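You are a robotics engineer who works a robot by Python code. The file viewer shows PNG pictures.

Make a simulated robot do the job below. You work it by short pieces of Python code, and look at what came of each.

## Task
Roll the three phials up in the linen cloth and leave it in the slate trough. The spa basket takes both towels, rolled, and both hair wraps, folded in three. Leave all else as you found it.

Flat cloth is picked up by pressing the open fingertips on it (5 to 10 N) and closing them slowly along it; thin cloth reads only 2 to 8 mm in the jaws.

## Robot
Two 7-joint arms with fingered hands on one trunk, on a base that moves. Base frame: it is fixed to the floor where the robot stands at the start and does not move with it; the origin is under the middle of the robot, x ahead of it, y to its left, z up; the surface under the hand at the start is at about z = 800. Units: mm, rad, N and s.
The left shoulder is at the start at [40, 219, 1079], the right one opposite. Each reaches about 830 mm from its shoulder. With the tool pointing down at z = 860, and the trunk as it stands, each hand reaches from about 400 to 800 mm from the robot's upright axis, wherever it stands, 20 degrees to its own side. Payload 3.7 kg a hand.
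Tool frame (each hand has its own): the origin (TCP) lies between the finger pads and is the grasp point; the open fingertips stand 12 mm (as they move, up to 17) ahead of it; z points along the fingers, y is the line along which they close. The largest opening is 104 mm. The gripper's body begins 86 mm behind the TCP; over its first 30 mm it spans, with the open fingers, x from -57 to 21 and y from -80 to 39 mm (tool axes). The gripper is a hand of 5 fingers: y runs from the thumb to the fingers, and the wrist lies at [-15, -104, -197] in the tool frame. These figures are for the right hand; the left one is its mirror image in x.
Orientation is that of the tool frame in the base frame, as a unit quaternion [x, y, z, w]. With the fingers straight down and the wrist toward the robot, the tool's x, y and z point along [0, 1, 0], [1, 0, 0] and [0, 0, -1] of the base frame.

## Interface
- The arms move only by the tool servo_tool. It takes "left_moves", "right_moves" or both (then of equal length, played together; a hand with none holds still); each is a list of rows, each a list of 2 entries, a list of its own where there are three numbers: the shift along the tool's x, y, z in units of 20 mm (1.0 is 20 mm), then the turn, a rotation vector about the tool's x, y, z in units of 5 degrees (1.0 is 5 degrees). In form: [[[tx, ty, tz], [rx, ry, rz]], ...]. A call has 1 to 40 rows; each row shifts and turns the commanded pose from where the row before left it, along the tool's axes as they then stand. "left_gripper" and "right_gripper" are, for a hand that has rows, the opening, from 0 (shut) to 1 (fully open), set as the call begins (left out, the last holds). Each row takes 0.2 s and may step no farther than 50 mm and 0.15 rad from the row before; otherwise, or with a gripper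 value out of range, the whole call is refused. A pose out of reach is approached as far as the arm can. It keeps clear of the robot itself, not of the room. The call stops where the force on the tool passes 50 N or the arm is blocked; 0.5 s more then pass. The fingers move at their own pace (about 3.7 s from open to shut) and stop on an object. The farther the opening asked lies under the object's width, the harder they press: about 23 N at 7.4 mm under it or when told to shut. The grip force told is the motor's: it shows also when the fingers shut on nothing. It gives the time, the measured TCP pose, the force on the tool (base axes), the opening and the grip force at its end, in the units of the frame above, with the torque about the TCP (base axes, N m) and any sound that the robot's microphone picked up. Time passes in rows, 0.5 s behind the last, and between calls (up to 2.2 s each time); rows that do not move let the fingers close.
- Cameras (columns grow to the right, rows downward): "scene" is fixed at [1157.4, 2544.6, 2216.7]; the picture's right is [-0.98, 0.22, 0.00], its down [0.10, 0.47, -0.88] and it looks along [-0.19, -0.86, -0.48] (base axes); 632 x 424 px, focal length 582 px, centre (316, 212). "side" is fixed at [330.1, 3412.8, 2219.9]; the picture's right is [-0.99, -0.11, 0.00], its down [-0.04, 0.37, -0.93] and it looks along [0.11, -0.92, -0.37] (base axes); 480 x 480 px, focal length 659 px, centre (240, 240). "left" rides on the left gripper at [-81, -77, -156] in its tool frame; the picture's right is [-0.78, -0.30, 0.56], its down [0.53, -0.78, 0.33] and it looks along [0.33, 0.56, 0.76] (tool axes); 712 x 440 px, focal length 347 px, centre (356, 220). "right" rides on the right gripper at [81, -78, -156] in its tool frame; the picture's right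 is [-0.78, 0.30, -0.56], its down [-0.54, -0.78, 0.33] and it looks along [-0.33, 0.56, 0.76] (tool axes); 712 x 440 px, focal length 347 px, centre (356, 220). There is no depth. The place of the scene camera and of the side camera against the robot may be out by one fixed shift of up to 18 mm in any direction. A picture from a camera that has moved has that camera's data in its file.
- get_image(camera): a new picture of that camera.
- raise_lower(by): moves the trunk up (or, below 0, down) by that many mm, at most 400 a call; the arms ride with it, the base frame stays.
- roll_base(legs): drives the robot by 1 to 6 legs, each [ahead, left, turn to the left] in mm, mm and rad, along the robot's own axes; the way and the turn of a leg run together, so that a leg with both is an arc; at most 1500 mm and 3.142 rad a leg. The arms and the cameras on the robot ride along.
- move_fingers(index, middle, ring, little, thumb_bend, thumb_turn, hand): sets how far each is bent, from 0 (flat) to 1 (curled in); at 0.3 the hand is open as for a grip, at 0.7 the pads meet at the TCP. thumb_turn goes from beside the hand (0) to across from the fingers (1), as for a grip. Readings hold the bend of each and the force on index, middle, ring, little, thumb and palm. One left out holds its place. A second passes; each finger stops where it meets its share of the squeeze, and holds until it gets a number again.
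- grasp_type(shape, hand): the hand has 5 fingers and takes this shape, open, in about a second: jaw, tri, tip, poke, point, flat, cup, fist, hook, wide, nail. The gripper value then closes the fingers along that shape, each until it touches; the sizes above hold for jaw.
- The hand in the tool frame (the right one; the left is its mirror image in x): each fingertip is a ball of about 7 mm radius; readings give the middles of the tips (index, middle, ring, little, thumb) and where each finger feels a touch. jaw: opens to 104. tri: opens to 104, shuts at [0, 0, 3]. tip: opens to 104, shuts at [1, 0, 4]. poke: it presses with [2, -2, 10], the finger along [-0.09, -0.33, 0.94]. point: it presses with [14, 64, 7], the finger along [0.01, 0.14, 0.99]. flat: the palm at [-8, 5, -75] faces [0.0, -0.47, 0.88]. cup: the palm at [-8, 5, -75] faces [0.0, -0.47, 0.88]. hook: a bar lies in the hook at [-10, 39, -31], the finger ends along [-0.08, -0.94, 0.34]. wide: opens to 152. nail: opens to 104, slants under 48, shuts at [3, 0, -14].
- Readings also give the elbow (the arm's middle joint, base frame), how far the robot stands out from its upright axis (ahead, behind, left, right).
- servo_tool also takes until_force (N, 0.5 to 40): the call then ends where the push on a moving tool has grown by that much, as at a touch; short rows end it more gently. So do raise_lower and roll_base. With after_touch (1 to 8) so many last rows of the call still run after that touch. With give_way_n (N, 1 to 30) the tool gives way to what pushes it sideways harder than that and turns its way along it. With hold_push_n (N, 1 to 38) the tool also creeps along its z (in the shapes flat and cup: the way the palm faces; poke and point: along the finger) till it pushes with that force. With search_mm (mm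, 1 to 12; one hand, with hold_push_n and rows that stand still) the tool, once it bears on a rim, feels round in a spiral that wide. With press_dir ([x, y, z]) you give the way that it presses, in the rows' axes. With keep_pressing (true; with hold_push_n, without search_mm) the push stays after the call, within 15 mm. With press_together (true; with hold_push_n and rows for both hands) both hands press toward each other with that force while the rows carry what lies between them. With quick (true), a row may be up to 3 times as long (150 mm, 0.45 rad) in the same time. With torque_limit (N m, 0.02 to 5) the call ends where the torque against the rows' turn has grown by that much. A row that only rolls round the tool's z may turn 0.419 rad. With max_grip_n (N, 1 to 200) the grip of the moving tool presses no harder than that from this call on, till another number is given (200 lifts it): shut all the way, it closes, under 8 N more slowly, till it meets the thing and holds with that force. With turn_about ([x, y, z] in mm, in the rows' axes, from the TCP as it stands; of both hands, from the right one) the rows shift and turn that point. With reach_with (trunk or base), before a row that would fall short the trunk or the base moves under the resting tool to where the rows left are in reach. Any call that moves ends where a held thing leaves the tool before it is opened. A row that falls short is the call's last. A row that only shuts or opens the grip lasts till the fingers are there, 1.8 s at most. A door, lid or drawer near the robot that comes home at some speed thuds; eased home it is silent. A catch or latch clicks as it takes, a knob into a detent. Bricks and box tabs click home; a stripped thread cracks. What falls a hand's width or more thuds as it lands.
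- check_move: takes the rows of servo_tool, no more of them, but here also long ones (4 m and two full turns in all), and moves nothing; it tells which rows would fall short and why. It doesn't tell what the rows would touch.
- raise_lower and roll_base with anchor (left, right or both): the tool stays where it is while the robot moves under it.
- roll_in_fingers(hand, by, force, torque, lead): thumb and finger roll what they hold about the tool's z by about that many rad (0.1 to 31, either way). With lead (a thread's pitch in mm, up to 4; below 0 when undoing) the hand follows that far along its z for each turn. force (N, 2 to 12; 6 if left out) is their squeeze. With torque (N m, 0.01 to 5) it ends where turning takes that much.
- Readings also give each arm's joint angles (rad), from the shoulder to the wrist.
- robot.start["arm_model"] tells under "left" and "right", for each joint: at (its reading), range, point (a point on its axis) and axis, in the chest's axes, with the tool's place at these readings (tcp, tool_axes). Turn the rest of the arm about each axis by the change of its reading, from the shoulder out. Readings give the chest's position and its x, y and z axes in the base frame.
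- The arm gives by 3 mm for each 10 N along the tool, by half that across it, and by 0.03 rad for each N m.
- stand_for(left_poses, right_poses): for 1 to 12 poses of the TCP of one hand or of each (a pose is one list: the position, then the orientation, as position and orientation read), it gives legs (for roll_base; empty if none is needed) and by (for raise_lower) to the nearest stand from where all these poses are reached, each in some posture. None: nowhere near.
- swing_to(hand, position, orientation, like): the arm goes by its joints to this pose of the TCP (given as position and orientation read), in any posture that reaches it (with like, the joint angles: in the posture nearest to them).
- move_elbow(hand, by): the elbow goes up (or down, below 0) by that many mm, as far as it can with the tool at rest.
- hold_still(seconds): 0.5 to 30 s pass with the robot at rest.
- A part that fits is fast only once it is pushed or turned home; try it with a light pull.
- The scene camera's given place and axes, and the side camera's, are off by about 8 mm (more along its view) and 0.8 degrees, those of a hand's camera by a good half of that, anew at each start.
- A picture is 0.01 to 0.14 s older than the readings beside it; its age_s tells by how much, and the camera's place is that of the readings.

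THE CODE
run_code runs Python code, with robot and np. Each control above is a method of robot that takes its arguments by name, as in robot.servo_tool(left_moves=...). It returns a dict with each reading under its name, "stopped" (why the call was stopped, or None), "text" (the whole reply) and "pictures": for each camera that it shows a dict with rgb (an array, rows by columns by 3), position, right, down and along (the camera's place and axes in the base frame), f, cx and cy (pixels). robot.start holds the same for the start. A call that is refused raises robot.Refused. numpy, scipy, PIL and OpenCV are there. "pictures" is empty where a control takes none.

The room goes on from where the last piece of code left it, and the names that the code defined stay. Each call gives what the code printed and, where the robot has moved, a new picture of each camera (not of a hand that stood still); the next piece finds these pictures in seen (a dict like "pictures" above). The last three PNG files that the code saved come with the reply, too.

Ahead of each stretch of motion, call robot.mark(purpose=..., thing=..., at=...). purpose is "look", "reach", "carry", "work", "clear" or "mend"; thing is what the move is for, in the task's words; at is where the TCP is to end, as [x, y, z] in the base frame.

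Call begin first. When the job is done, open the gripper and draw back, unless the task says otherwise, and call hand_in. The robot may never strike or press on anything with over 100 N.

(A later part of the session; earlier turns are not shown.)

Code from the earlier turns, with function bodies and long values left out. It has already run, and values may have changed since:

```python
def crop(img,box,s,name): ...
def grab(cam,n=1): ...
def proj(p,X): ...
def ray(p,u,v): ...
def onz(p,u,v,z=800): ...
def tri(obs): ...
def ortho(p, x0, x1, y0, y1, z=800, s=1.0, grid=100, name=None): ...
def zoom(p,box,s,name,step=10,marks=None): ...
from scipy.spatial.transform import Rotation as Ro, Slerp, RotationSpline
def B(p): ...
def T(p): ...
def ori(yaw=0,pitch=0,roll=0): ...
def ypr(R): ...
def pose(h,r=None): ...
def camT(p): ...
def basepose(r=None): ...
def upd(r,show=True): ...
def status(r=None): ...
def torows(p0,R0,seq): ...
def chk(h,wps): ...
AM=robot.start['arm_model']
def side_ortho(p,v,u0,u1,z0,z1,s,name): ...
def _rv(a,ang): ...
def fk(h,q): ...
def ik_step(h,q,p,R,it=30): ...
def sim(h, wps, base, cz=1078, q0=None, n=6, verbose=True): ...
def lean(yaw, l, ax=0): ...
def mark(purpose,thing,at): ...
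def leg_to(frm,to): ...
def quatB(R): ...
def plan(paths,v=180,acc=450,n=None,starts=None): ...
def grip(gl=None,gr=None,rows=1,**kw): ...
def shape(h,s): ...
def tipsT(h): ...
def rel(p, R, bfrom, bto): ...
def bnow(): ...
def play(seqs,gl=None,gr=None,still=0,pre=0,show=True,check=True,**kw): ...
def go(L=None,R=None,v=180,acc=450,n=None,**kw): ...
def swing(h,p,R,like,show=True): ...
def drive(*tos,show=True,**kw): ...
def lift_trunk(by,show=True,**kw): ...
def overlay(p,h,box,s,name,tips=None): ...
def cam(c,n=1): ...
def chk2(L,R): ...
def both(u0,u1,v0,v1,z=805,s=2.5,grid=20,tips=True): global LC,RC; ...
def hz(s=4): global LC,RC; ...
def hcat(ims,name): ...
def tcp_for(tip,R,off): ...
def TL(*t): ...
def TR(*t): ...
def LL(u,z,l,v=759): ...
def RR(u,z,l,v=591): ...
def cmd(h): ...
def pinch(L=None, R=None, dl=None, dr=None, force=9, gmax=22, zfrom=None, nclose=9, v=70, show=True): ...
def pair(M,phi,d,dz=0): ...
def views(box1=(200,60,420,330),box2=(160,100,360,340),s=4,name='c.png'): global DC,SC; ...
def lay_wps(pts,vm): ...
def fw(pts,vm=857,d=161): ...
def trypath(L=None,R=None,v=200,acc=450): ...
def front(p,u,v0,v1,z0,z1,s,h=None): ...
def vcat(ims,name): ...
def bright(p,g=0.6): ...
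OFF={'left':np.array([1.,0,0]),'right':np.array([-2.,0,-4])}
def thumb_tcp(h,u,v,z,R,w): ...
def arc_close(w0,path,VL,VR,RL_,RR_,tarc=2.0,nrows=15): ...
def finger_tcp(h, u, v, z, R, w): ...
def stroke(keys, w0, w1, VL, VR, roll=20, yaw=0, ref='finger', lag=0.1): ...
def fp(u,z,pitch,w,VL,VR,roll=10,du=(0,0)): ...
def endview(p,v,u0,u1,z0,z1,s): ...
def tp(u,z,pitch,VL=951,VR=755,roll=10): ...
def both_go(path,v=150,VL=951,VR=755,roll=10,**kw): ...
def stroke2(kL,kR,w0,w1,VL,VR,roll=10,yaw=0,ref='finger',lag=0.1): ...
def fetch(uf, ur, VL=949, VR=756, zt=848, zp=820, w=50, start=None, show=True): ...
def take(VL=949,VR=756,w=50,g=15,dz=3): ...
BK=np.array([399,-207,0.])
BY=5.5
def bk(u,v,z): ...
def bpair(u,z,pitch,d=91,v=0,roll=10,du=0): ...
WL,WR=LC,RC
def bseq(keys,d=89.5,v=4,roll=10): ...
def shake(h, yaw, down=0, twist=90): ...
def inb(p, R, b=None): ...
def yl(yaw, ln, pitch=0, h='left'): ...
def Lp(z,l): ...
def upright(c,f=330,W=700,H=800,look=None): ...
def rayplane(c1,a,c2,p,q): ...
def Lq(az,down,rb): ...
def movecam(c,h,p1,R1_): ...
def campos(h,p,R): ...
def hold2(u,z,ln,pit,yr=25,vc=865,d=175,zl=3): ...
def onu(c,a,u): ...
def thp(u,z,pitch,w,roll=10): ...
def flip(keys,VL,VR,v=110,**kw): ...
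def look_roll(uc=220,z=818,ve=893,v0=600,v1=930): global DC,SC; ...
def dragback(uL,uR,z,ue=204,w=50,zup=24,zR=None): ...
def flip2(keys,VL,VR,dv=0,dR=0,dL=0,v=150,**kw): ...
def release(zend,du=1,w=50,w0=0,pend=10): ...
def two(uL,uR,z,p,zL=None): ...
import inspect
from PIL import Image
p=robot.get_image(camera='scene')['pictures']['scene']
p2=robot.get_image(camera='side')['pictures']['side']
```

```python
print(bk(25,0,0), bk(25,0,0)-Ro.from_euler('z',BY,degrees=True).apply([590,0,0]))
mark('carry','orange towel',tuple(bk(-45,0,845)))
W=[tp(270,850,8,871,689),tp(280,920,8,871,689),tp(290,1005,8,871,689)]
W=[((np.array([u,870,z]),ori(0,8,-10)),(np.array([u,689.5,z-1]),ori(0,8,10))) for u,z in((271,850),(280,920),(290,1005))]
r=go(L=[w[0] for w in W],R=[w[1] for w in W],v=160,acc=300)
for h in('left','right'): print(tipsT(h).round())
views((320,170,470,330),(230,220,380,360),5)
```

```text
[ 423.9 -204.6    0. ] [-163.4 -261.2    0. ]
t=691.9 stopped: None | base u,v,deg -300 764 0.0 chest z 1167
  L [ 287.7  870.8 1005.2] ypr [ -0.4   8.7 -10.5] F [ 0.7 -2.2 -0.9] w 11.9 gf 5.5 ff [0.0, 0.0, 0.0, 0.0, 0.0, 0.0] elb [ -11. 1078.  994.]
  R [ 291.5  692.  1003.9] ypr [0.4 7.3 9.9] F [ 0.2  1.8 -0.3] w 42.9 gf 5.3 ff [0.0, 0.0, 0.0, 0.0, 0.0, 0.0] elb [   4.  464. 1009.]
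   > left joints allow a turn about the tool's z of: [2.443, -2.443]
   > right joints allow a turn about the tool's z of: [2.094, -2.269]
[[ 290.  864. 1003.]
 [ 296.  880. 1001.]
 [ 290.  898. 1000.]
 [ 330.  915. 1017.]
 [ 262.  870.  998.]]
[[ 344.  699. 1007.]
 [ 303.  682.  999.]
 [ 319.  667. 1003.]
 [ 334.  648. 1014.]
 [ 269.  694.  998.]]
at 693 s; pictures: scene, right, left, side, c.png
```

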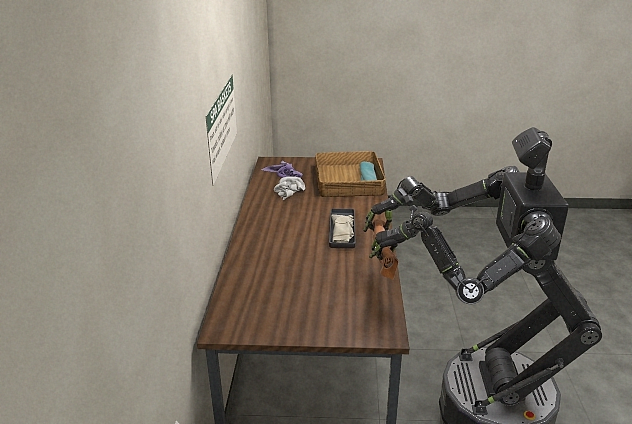

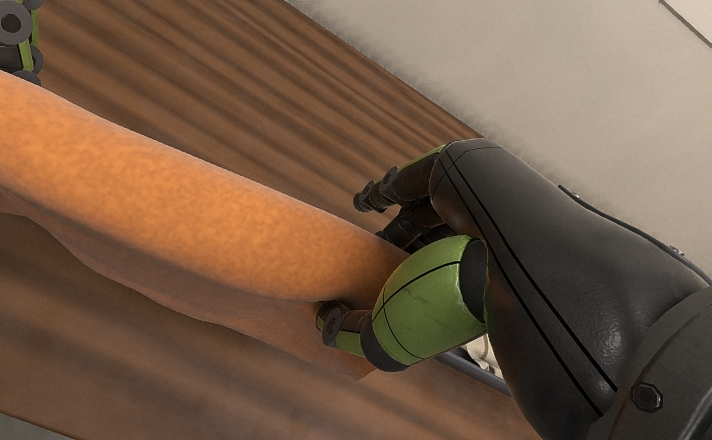

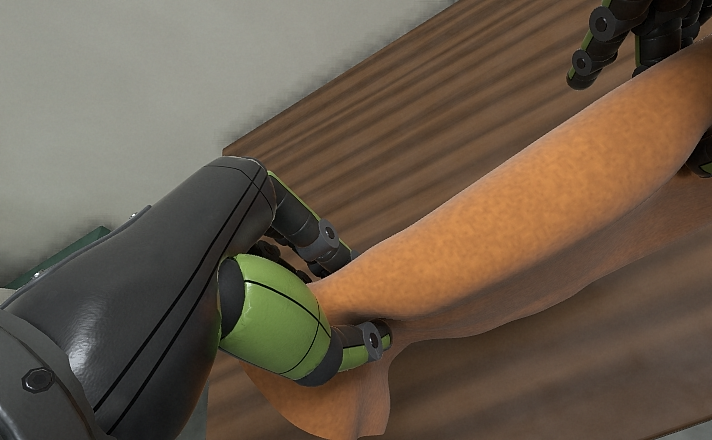

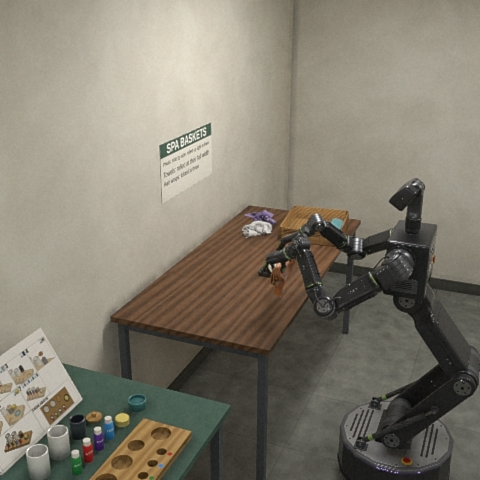

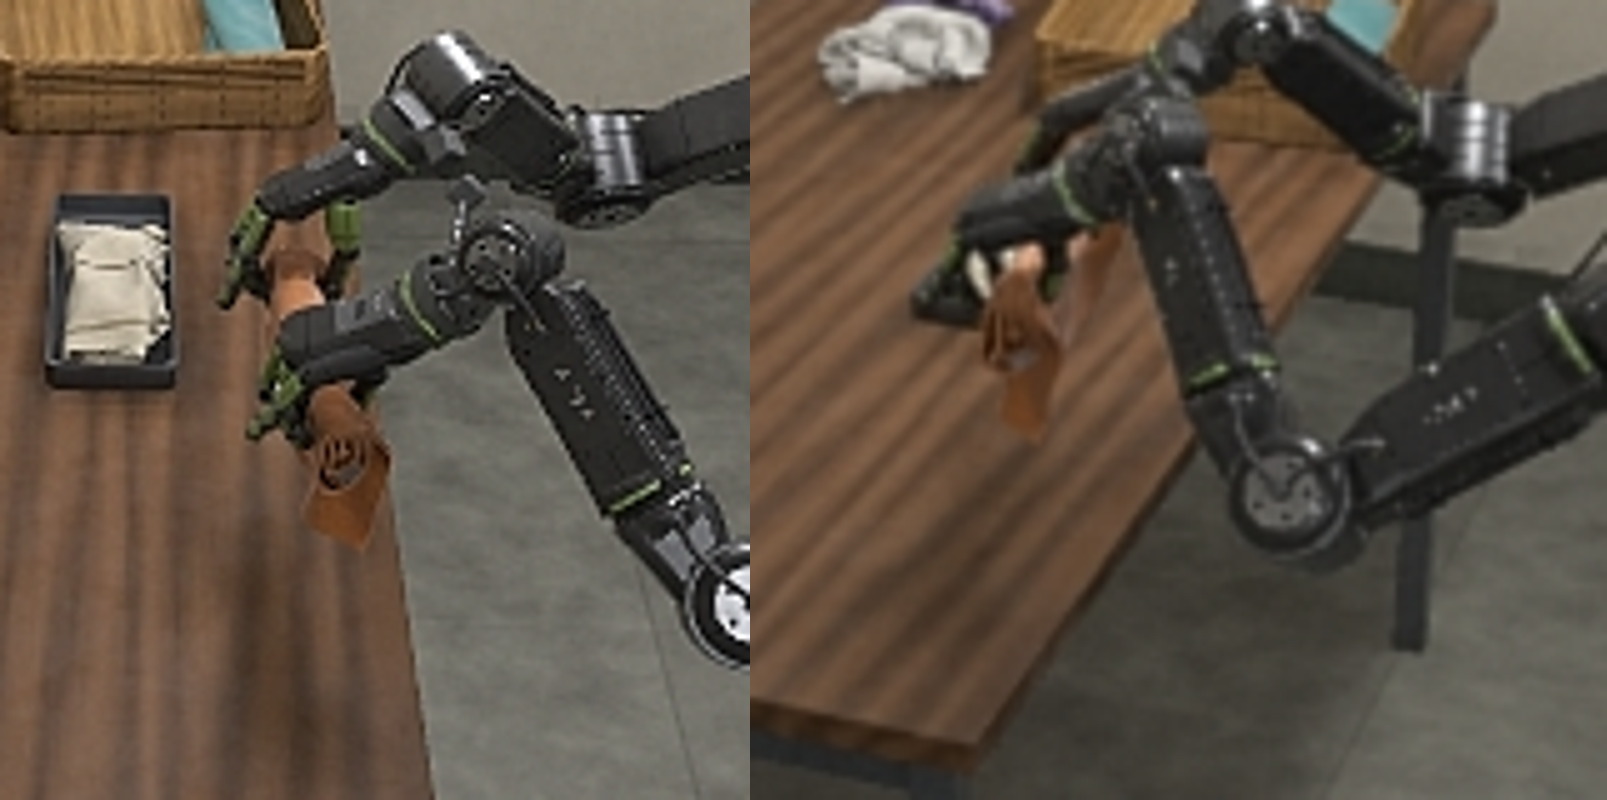

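```python
r=drive((-162,-277,5.5))
Rb=Ro.from_euler('z',BY,degrees=True)
for h in('left','right'): print(h,Rb.inv().apply(pose(h)[0]-OFF[h]-BK).round())
views((270,100,440,240),(240,160,400,280),6)
```

```text
t=699.1 stopped: None | base u,v,deg -155 -280 5.8 chest z 1167
  L [ 415.  -109.2 1004.8] ypr [  5.7   8.6 -10.5] F [ 1.3 -2.4 -0.3] w 10.6 gf 4.9 ff [0.0, 0.0, 0.0, 0.0, 0.0, 0.1] elb [ 96.  65. 994.]
  R [ 437.8 -287.  1004. ] ypr [6.4 7.4 9.9] F [-0.2  2.3 -0.1] w 42.6 gf 5.1 ff [0.0, 0.1, 0.1, 0.0, 0.0, 0.0] elb [ 176. -544. 1009.]
left [  20.   96. 1005.]
right [  32.  -83. 1007.]
at 700 s; pictures: scene, right, left, side
```

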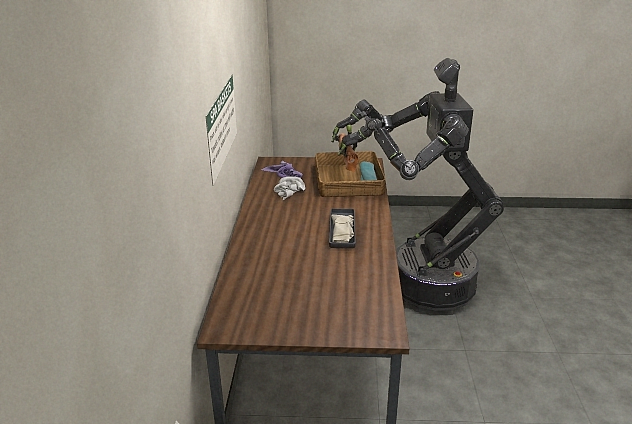

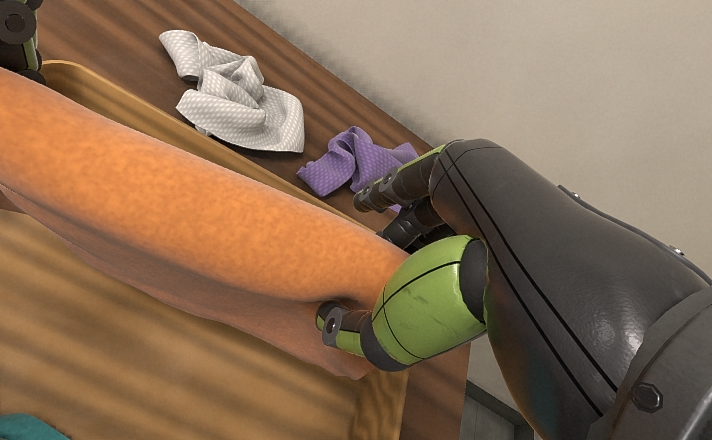

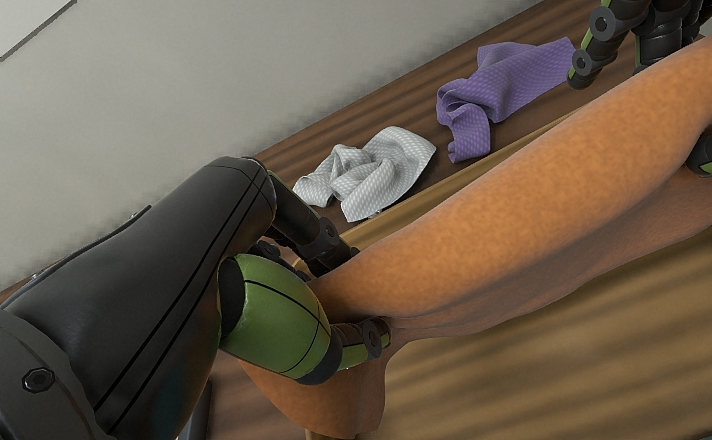

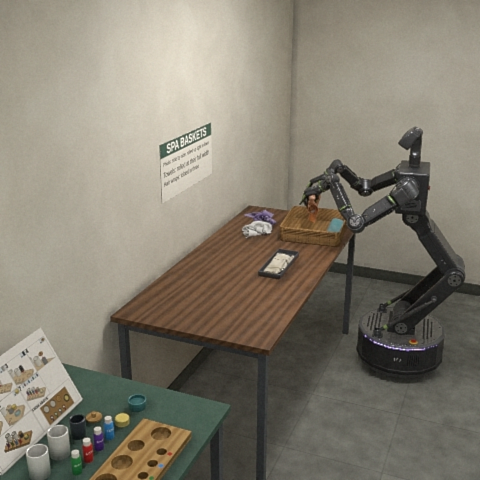

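```python
WL2=cam('left');WR2=cam('right')
keys=[(0,26,1005,8),(0.4,28,975,8),(1.0,28,908,5),(1.6,8,878,-2),(2.2,-22,856,-10),(2.8,-40,843,-16)]
sq=bseq(keys,d=88.5,v=2)
t=robot.check_move(**{h+'_moves':torows(*cmd(h),sq[h]) for h in sq})['text']; print(t[:600])
r=play(sq,still=1)
for h in('left','right'): print(h,Rb.inv().apply(tipsT(h)-OFF[h]-BK).round())
views((290,110,420,220),(260,170,380,270),7)
```

```text
every row is in reach
left fingertips at the last pose, as now bent (base frame): [[315.0, -215.0, 839.0], [321.0, -200.0, 836.0], [318.0, -181.0, 836.0], [364.0, -172.0, 836.0], [288.0, -206.0, 846.0]]
right fingertips at the last pose, as now bent (base frame): [[325.0, -380.0, 822.0], [281.0, -390.0, 832.0], [295.0, -409.0, 829.0], [311.0, -430.0, 834.0], [253.0, -374.0, 845.0]]
t=702.9 stopped: None | base u,v,deg -155 -280 5.8 chest z 1167
  L [ 357.7 -119.5  842.4] ypr [  5.5 -15.5 -10.4] F [ 0.7 -0.6 -0.4] w 8.2 gf 5.4 ff [0.0, 0.0, 0.1, 0.0, 0.2, 0.0] elb [ 60.  52. 947.]
  R [ 364.  -294.5  840.4] ypr [  6.3 -16.6  10.1] F [0.1 0.5 0. ] w 42.6 gf 5.4 ff [0.0, 0.0, 0.1, 0.0, 0.1, 0.0] elb [ 132. -547.  951.]
   > left joints allow a turn about the tool's z of: [1.92, -1.92]
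   > right joints allow a turn about the tool's z of: [1.745, -1.92]
left [[-36.  85. 839.]
 [-34. 101. 835.]
 [-38. 119. 837.]
 [  5. 136. 836.]
 [-64.  90. 847.]]
right [[   7.  -77.  825.]
 [ -35.  -94.  835.]
 [ -18. -109.  831.]
 [   1. -128.  835.]
 [ -64.  -83.  847.]]
at 703 s; pictures: scene, right, left, side, c.png
```

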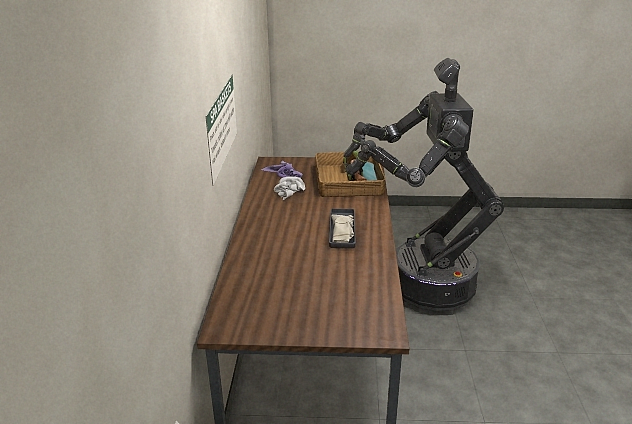

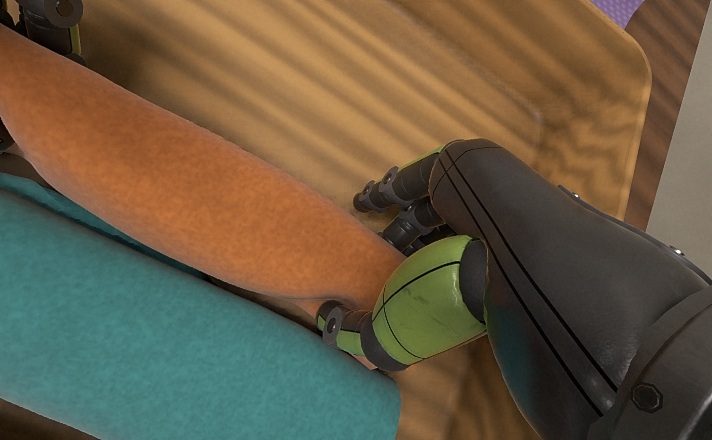

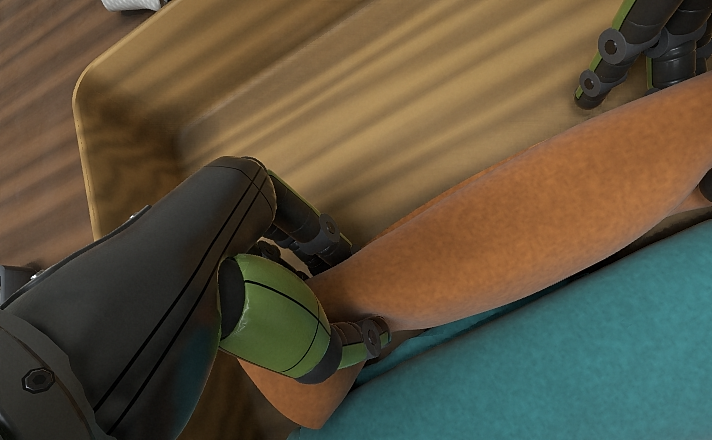

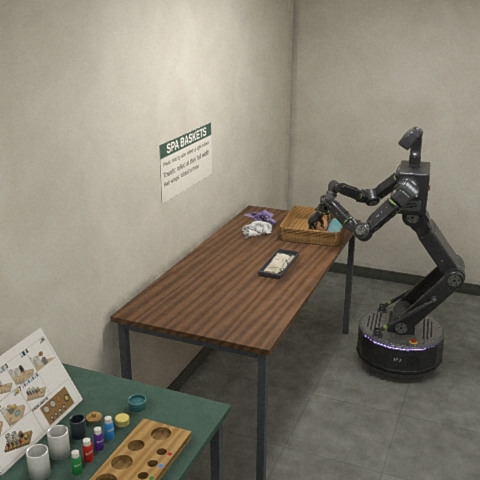

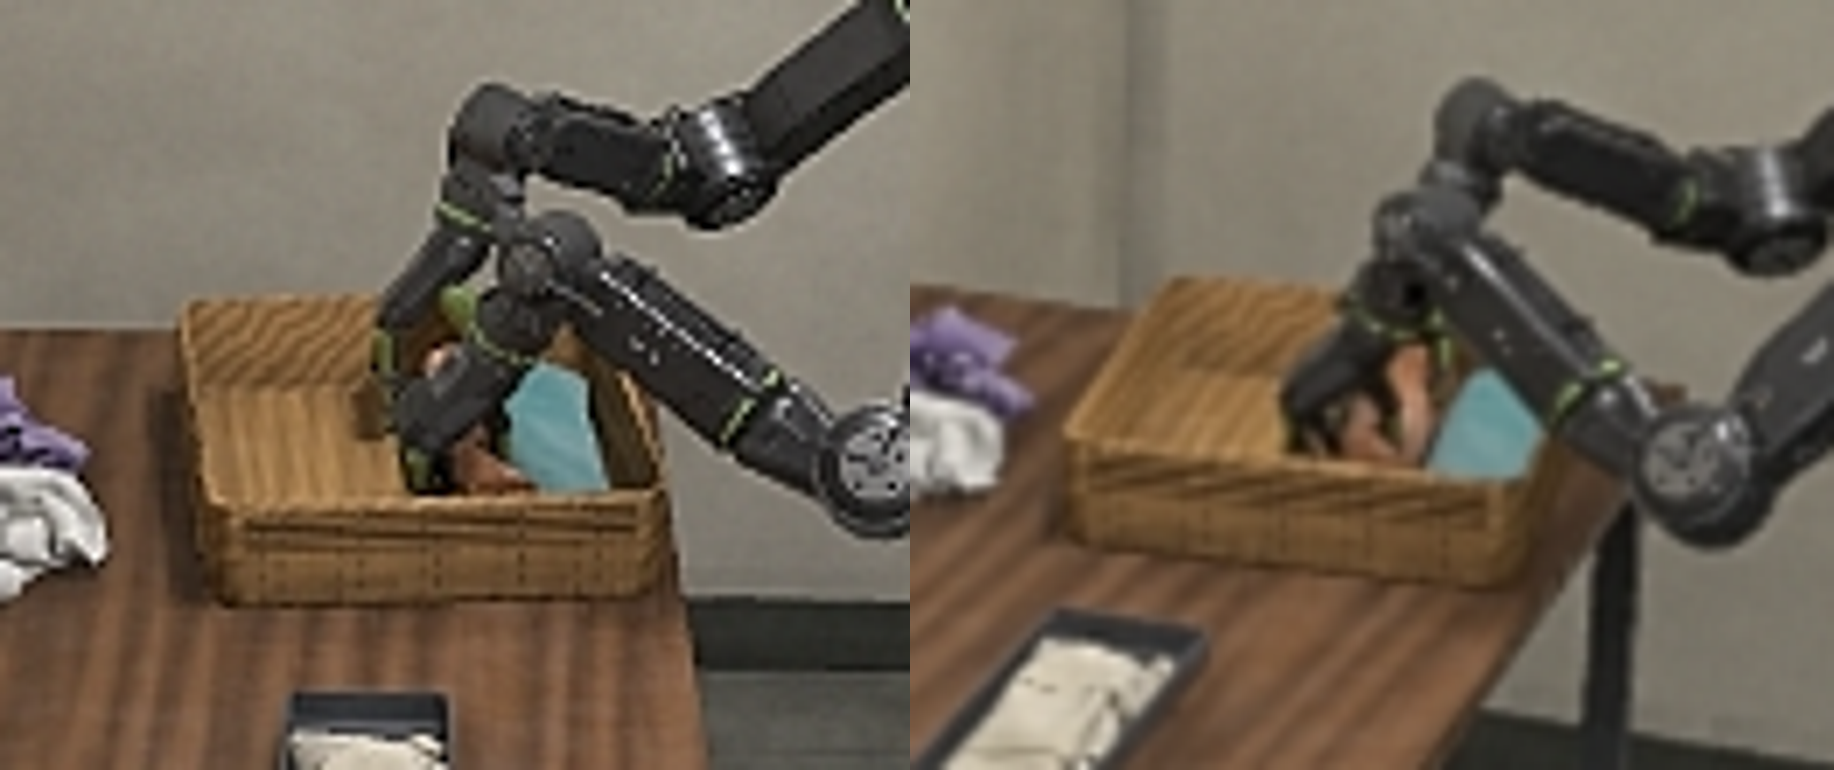

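```python
mark('clear','orange towel',tuple(bk(30,0,1010)))
keys=[(0,-40,843,-16),(0.6,-37,844,-10),(1.2,-32,847,-4),(1.8,-28,853,0),(2.4,-26,890,2),(3.0,-5,965,4),(3.6,25,1010,5)]
sq=bseq(keys,d=88.5,v=2)
r=play(sq,gl=66/104,gr=66/104)
views((250,110,420,220),(230,170,380,270),6)
```

```text
t=707.0 stopped: None | base u,v,deg -155 -280 5.8 chest z 1168
  L [ 417.7 -109.5 1010.6] ypr [  5.2   5.4 -10.5] F [ 0.4 -0.6 -0.5] w 66.0 gf 0.1 ff [0.0, 0.0, 0.0, 0.1, 0.0, 0.0] elb [ 105.   60. 1004.]
  R [ 433.2 -285.6 1007. ] ypr [6.4 4.1 9.8] F [0.2 0.3 0.1] w 65.3 gf 0.0 ff [0.0, 0.1, 0.1, 0.0, 0.0, 0.1] elb [ 180. -535. 1014.]
   > left joints allow a turn about the tool's z of: [2.269, -0.698]
   > right joints allow a turn about the tool's z of: [0.698, -2.269]
at 707 s; pictures: scene, right, left, side
```

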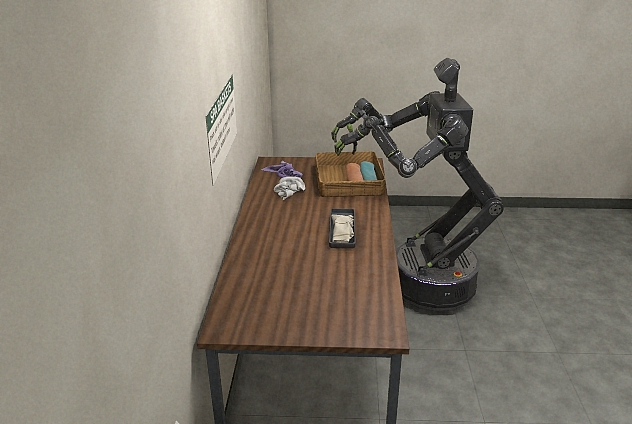

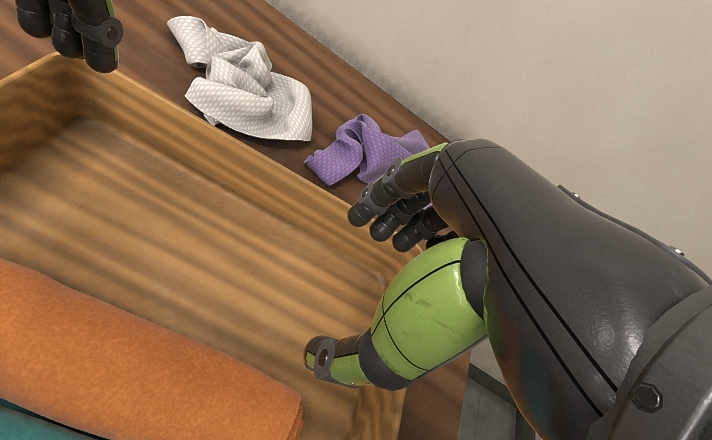

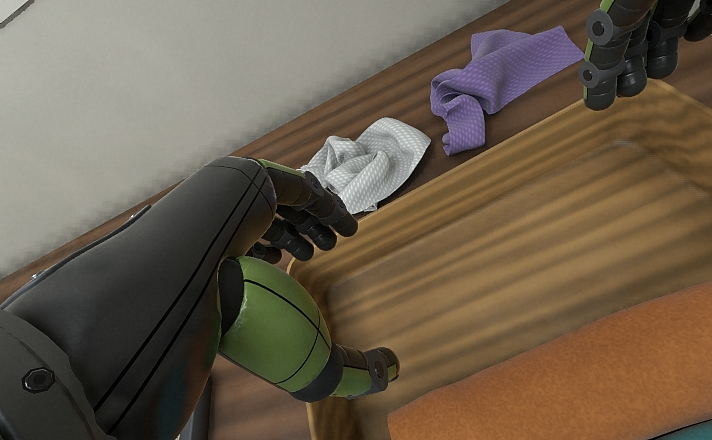

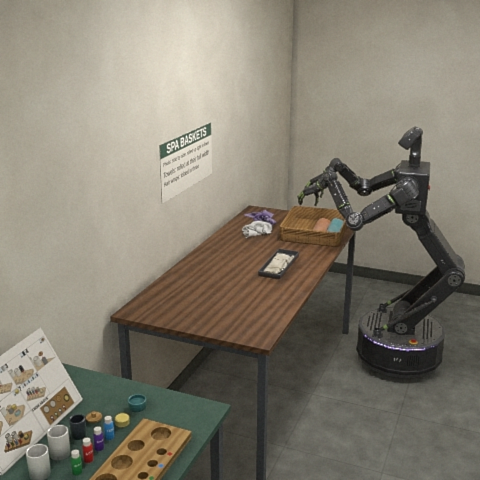

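```python
WL3=cam('left',6);WR3=cam('right',6)
a=ortho(WL3,580,940,-460,120,810,2.4,grid=50); b=ortho(WR3,580,940,-460,120,810,2.4,grid=50)
a.save('a.png'); b.save('b.png')
hcat([zoom(WL3,(400,10,600,180),5,None,step=0),zoom(WR3,(150,0,330,170),5,None,step=0)],'c.png')
```

```text
at 707 s; pictures: a.png, b.png, c.png
```

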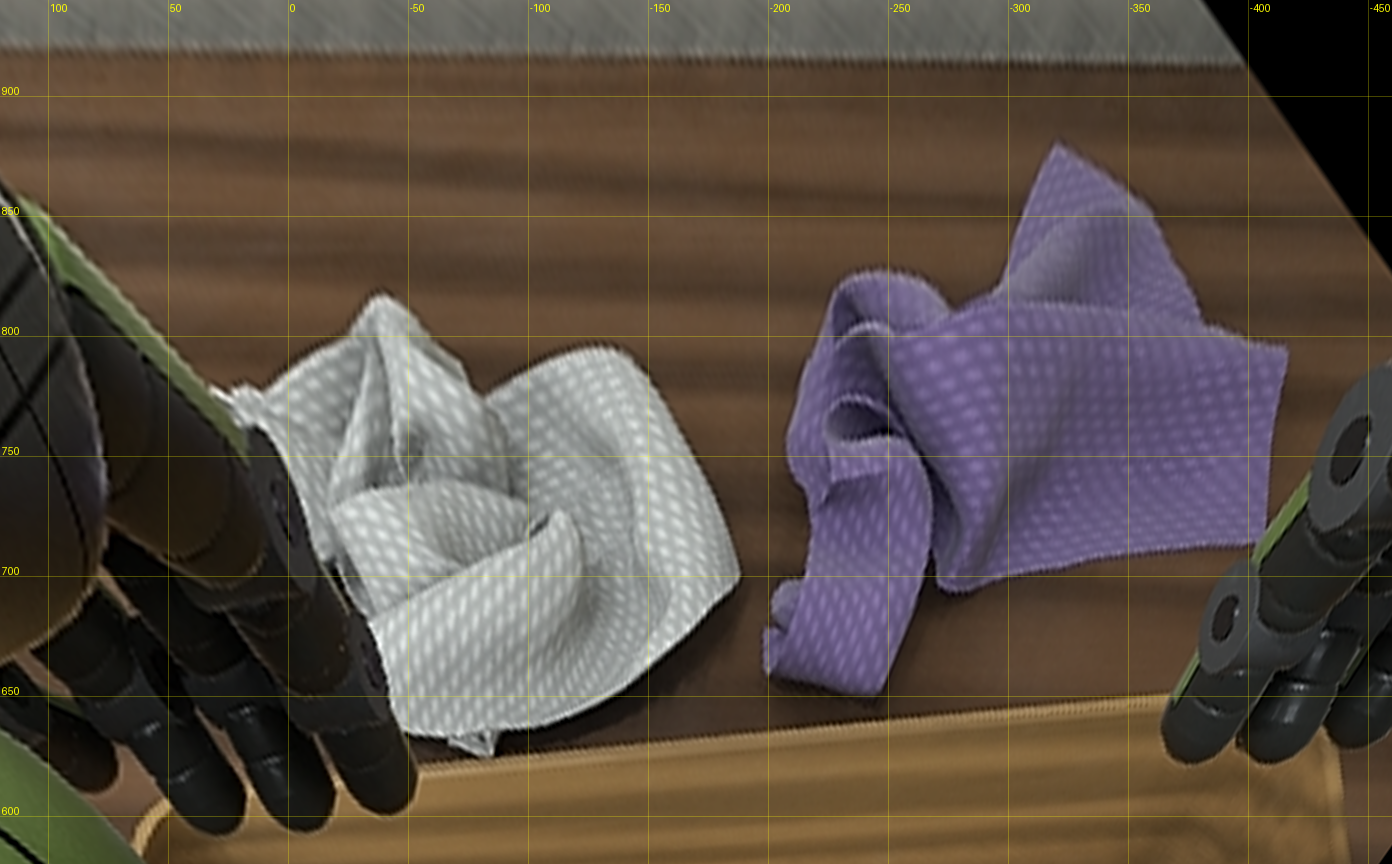

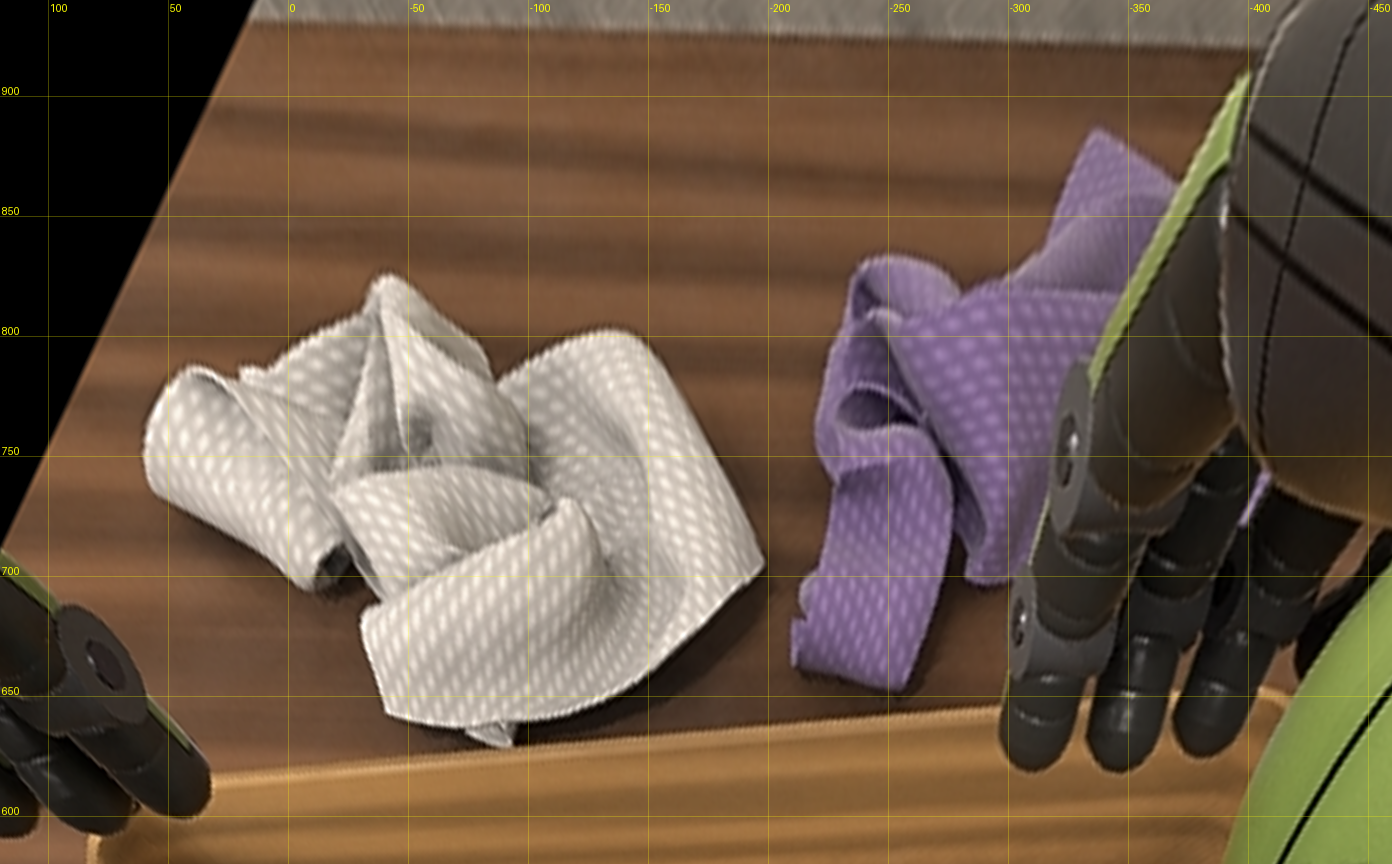

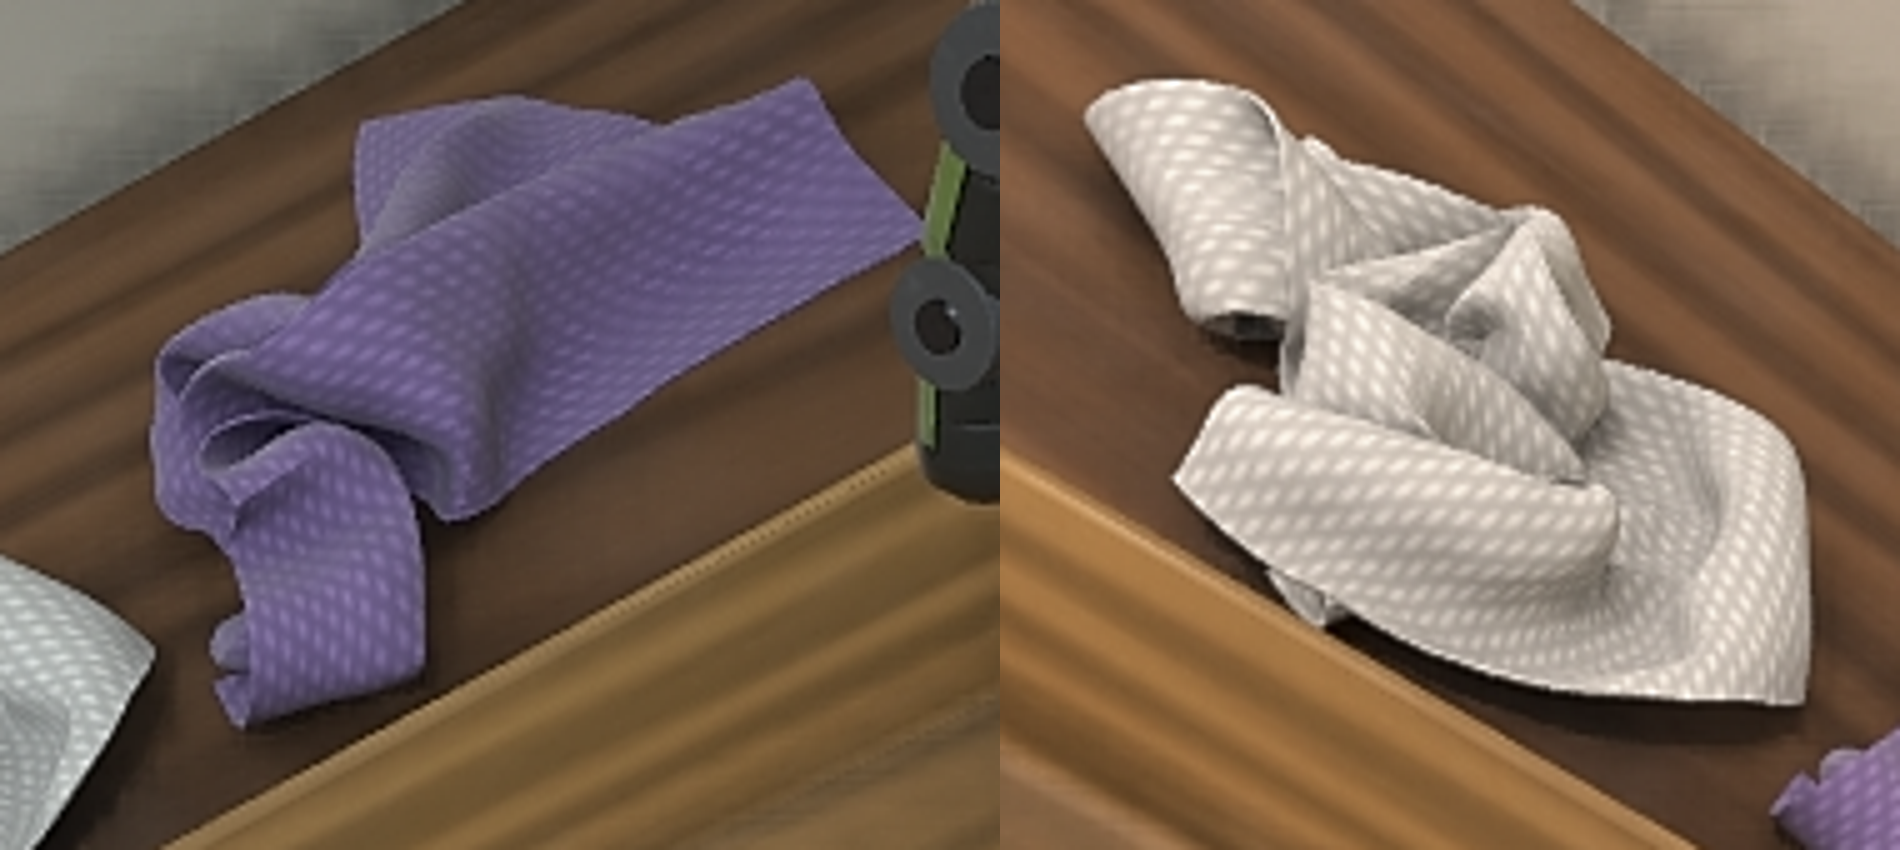

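```python
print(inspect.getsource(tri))
def tri_o(pl,pr,z=810,A=None,Bc=None):
    A=A or WL3; Bc=Bc or WR3
    ul=proj(A,np.array([pl[0],pl[1],z],float)); ur=proj(Bc,np.array([pr[0],pr[1],z],float))
    return tri(A,ul,Bc,ur)
def px2(x,y,u1=940,v1=120,s=2.4): return (u1-y/s,v1-x/s)
for n,a,b in [('C',(740,577),(764,565)),('tip',(492,755),(512,746)),('purple B',(1058,141),(1098,128)),('purple near',(880,694),(902,690)),('wpeak',(381,293),(388,273)),('w2',(560,510),(570,498))]:
    try: print(n,tri_o(px2(*a),px2(*b)))
    except Exception as e: print(n,e)
SC=cam('scene',8);DC=cam('side',8)
hcat([zoom(SC,(255,150,320,205),14,None,step=0),zoom(DC,(235,200,285,242),18.3,None,step=0)],'a.png')
hcat([ortho(WL,580,940,-460,120,810,1.6,grid=50),ortho(WR,580,940,-460,120,810,1.6,grid=50)],'b.png')
print(WL['position'],WR['position'],WL3['position'],WR3['position'])
print('baseboard',onz(SC,(500,208),0),onz(SC,(400,207),0))
```

```text
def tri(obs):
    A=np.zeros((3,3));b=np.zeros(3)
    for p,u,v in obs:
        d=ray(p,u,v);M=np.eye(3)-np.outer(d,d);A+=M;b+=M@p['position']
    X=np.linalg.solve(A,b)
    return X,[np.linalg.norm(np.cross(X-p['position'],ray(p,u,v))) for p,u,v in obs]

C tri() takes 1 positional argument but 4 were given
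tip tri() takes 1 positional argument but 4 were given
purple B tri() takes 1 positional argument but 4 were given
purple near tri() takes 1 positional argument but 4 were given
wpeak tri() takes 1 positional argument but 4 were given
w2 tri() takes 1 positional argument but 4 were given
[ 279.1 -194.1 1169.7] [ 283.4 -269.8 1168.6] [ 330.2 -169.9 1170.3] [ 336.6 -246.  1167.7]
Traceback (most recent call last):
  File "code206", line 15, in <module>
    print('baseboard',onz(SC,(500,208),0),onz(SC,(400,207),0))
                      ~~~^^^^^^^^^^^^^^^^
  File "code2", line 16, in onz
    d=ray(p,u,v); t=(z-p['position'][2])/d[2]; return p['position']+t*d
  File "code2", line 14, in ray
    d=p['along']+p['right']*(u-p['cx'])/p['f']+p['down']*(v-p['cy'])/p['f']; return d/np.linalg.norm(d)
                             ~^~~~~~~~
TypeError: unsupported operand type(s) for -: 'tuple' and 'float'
at 707 s; pictures: a.png, b.png
```

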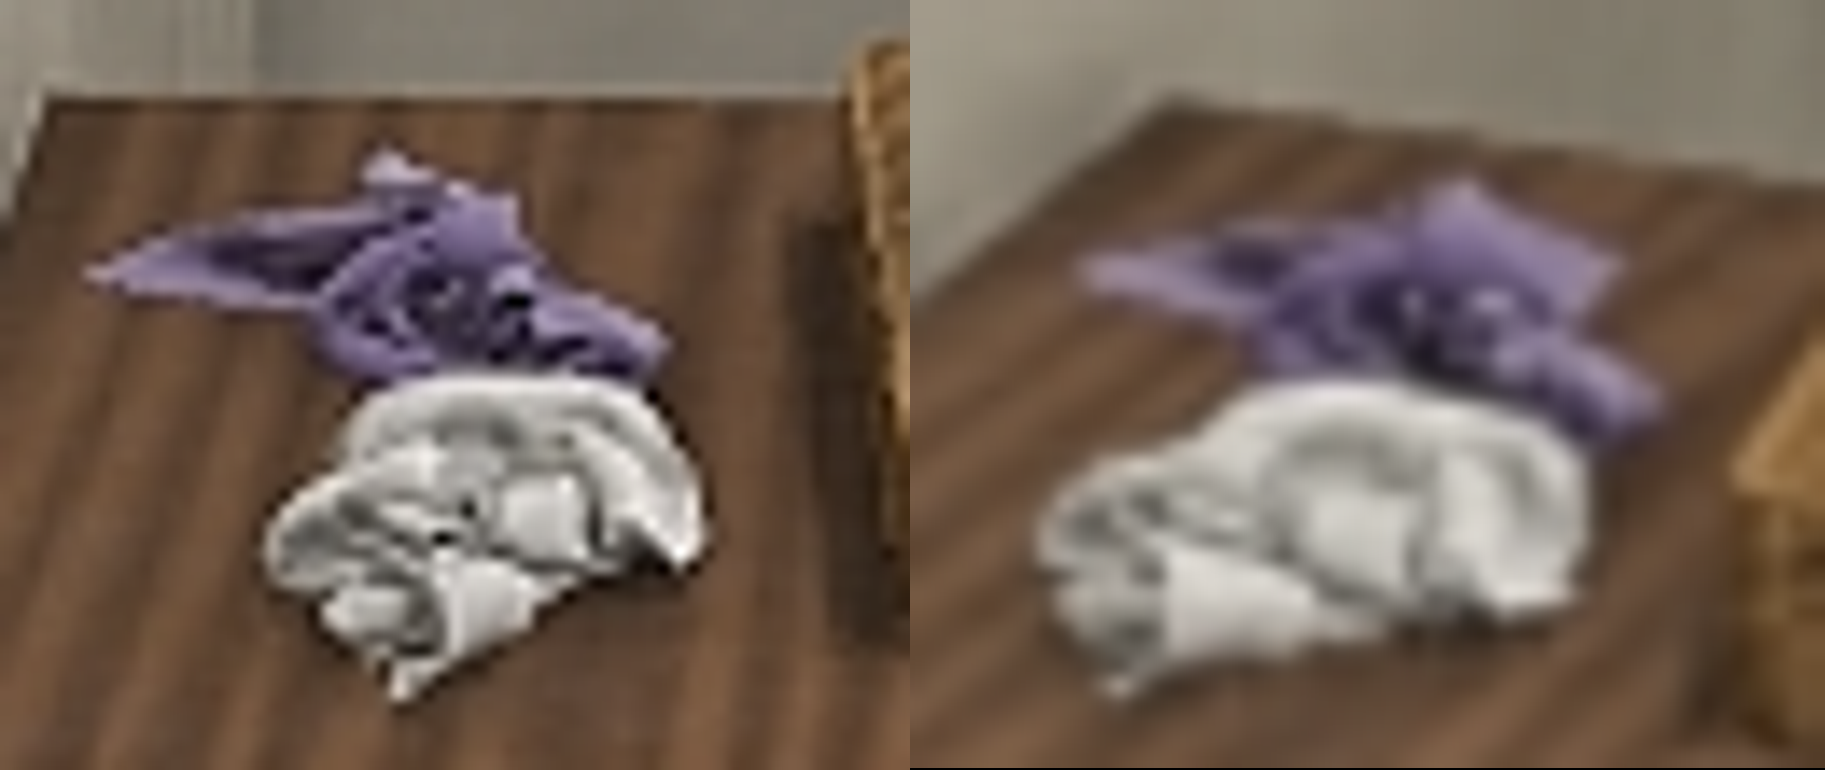

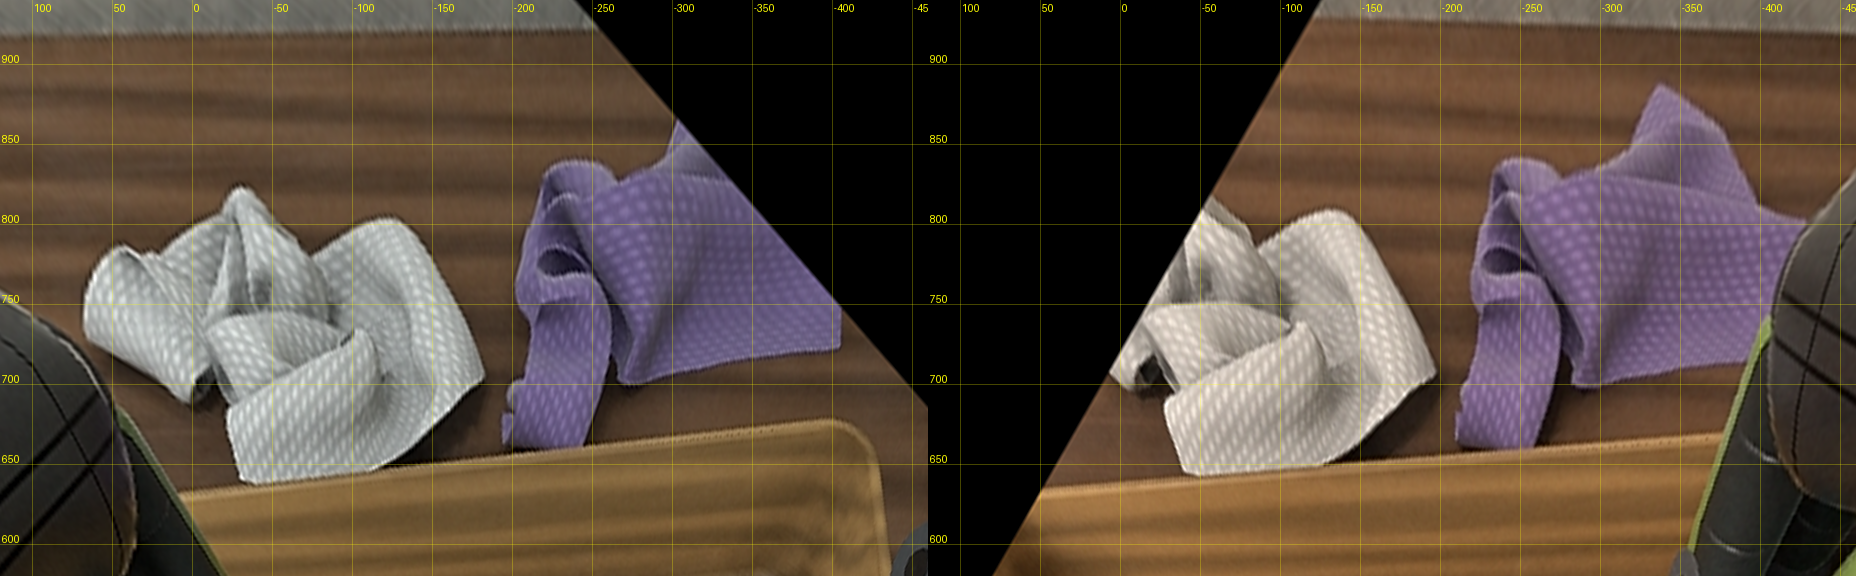

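```python
def tri_o(pl,pr,z=810,A=None,Bc=None):
    A=A or WL3; Bc=Bc or WR3
    ul=proj(A,np.array([pl[0],pl[1],z],float)); ur=proj(Bc,np.array([pr[0],pr[1],z],float))
    return tri([(A,*ul),(Bc,*ur)])
def sc(x,y): return (SC,255+x/14,150+y/14)
def dc(x,y): return (DC,235+(x-910)/18.3,200+y/18.3)
def wl(x,y): return (WL3,*proj(WL3,np.array([*px2(x,y),810.])))
def wr(x,y): return (WR3,*proj(WR3,np.array([*px2(x,y),810.])))
print('C',tri([wl(740,577),wr(764,565)]))
print('D',tri([wr(386,713),sc(686,570),dc(1580,605)]))
print('B',tri([wl(1058,141),wr(1098,128),sc(85,272)]))
print('baseboard',onz(SC,500,208,0),onz(SC,400,207,0))
Lp=[(np.array([655,-62,900.]),ori(-40,-1.5,0)),(np.array([655,-62,813.]),ori(-40,-1.5,0))]
Rp=[(np.array([705,-155,900.]),ori(70,-1.5,0)),(np.array([705,-155,813.]),ori(70,-1.5,0))]
for base in [(66,-200,5),(66,-240,10),(66,-270,15),(66,-230,15),(66,-300,20)]:
  for cz in (1168,1110):
    qa,oa=sim('left',Lp,base,cz,verbose=False); qb,ob=sim('right',Rp,base,cz,verbose=False)
    print(base,cz,np.round(oa[-1],2),np.round(ob[-1],2),qa[3].round(2),qb[3].round(2))
print(AM['right']['range'])
```

```text
C (array([ 758.6, -191.2,  755. ]), [np.float64(1.8375309248900635), np.float64(1.8375309248901524)])
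D (array([620.5, -54.3, 818.7]), [np.float64(11.977179127734884), np.float64(21.887739249255468), np.float64(28.31911636859568)])
B (array([ 907.9, -335.1,  796.2]), [np.float64(7.927105250150992), np.float64(5.89828529333244), np.float64(3.509165945080003)])
baseboard [ -845.6 -1421.8     0. ] [  -44.6 -1404.5     0. ]
(66, -200, 5) 1168 [0.  0.  0.7] [0.  0.  0.4] 1.2 0.43
(66, -200, 5) 1110 [0.  0.  0.8] [0.  0.  0.4] 1.29 0.63
(66, -240, 10) 1168 [0.  0.  0.7] [0.  0.  0.4] 1.07 0.55
(66, -240, 10) 1110 [0.  0.  0.7] [0.  0.  0.5] 1.16 0.72
(66, -270, 15) 1168 [0.  0.  0.6] [0.  0.  0.5] 0.9 0.67
(66, -270, 15) 1110 [0.  0.  0.6] [0.  0.  0.6] 1.01 0.81
(66, -230, 15) 1168 [0.  0.  0.5] [0.  0.  0.6] 0.93 0.82
(66, -230, 15) 1110 [0.  0.  0.6] [0.  0.  0.7] 1.03 0.93
(66, -300, 20) 1168 [0.  0.  0.5] [0.  0.  0.6] 0.67 0.75
(66, -300, 20) 1110 [0.  0.  0.5] [0.  0.  0.6] 0.81 0.87
[[-1.15192, 2.96706], [-0.40143, 2.56563], [-2.56563, 2.56563], [0.03491, 2.51327], [-2.86234, 2.86234], [-2.00713, 2.00713], [-3.00197, 3.00197]]
at 707 s; pictures: none, as the robot has not moved
```

```python
mark('reach','white hair wrap',(655,-62,813))
r=drive((62,-212,10))
LC=cam('left',4);RC=cam('right',4)
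a=ortho(LC,590,860,-240,90,812,3,grid=20); b=ortho(RC,590,860,-240,90,812,3,grid=20)
a.save('a.png'); b.save('b.png')
```

```text
t=709.1 stopped: None | base u,v,deg 58 -207 10.3 chest z 1168
  L [ 617.1    1.1 1012. ] ypr [  9.6   5.7 -10.5] F [ 0.9 -0.6 -0.3] w 66.0 gf 0.0 ff [0.1, 0.1, 0.1, 0.1, 0.0, 0.0] elb [ 296.  147. 1003.]
  R [ 645.7 -174.2 1008.4] ypr [10.6  4.4  9.8] F [ 0.5  0.  -0.3] w 65.3 gf 0.1 ff [0.0, 0.1, 0.1, 0.1, 0.1, 0.1] elb [ 414. -441. 1013.]
at 709 s; pictures: scene, right, left, side, a.png, b.png
```

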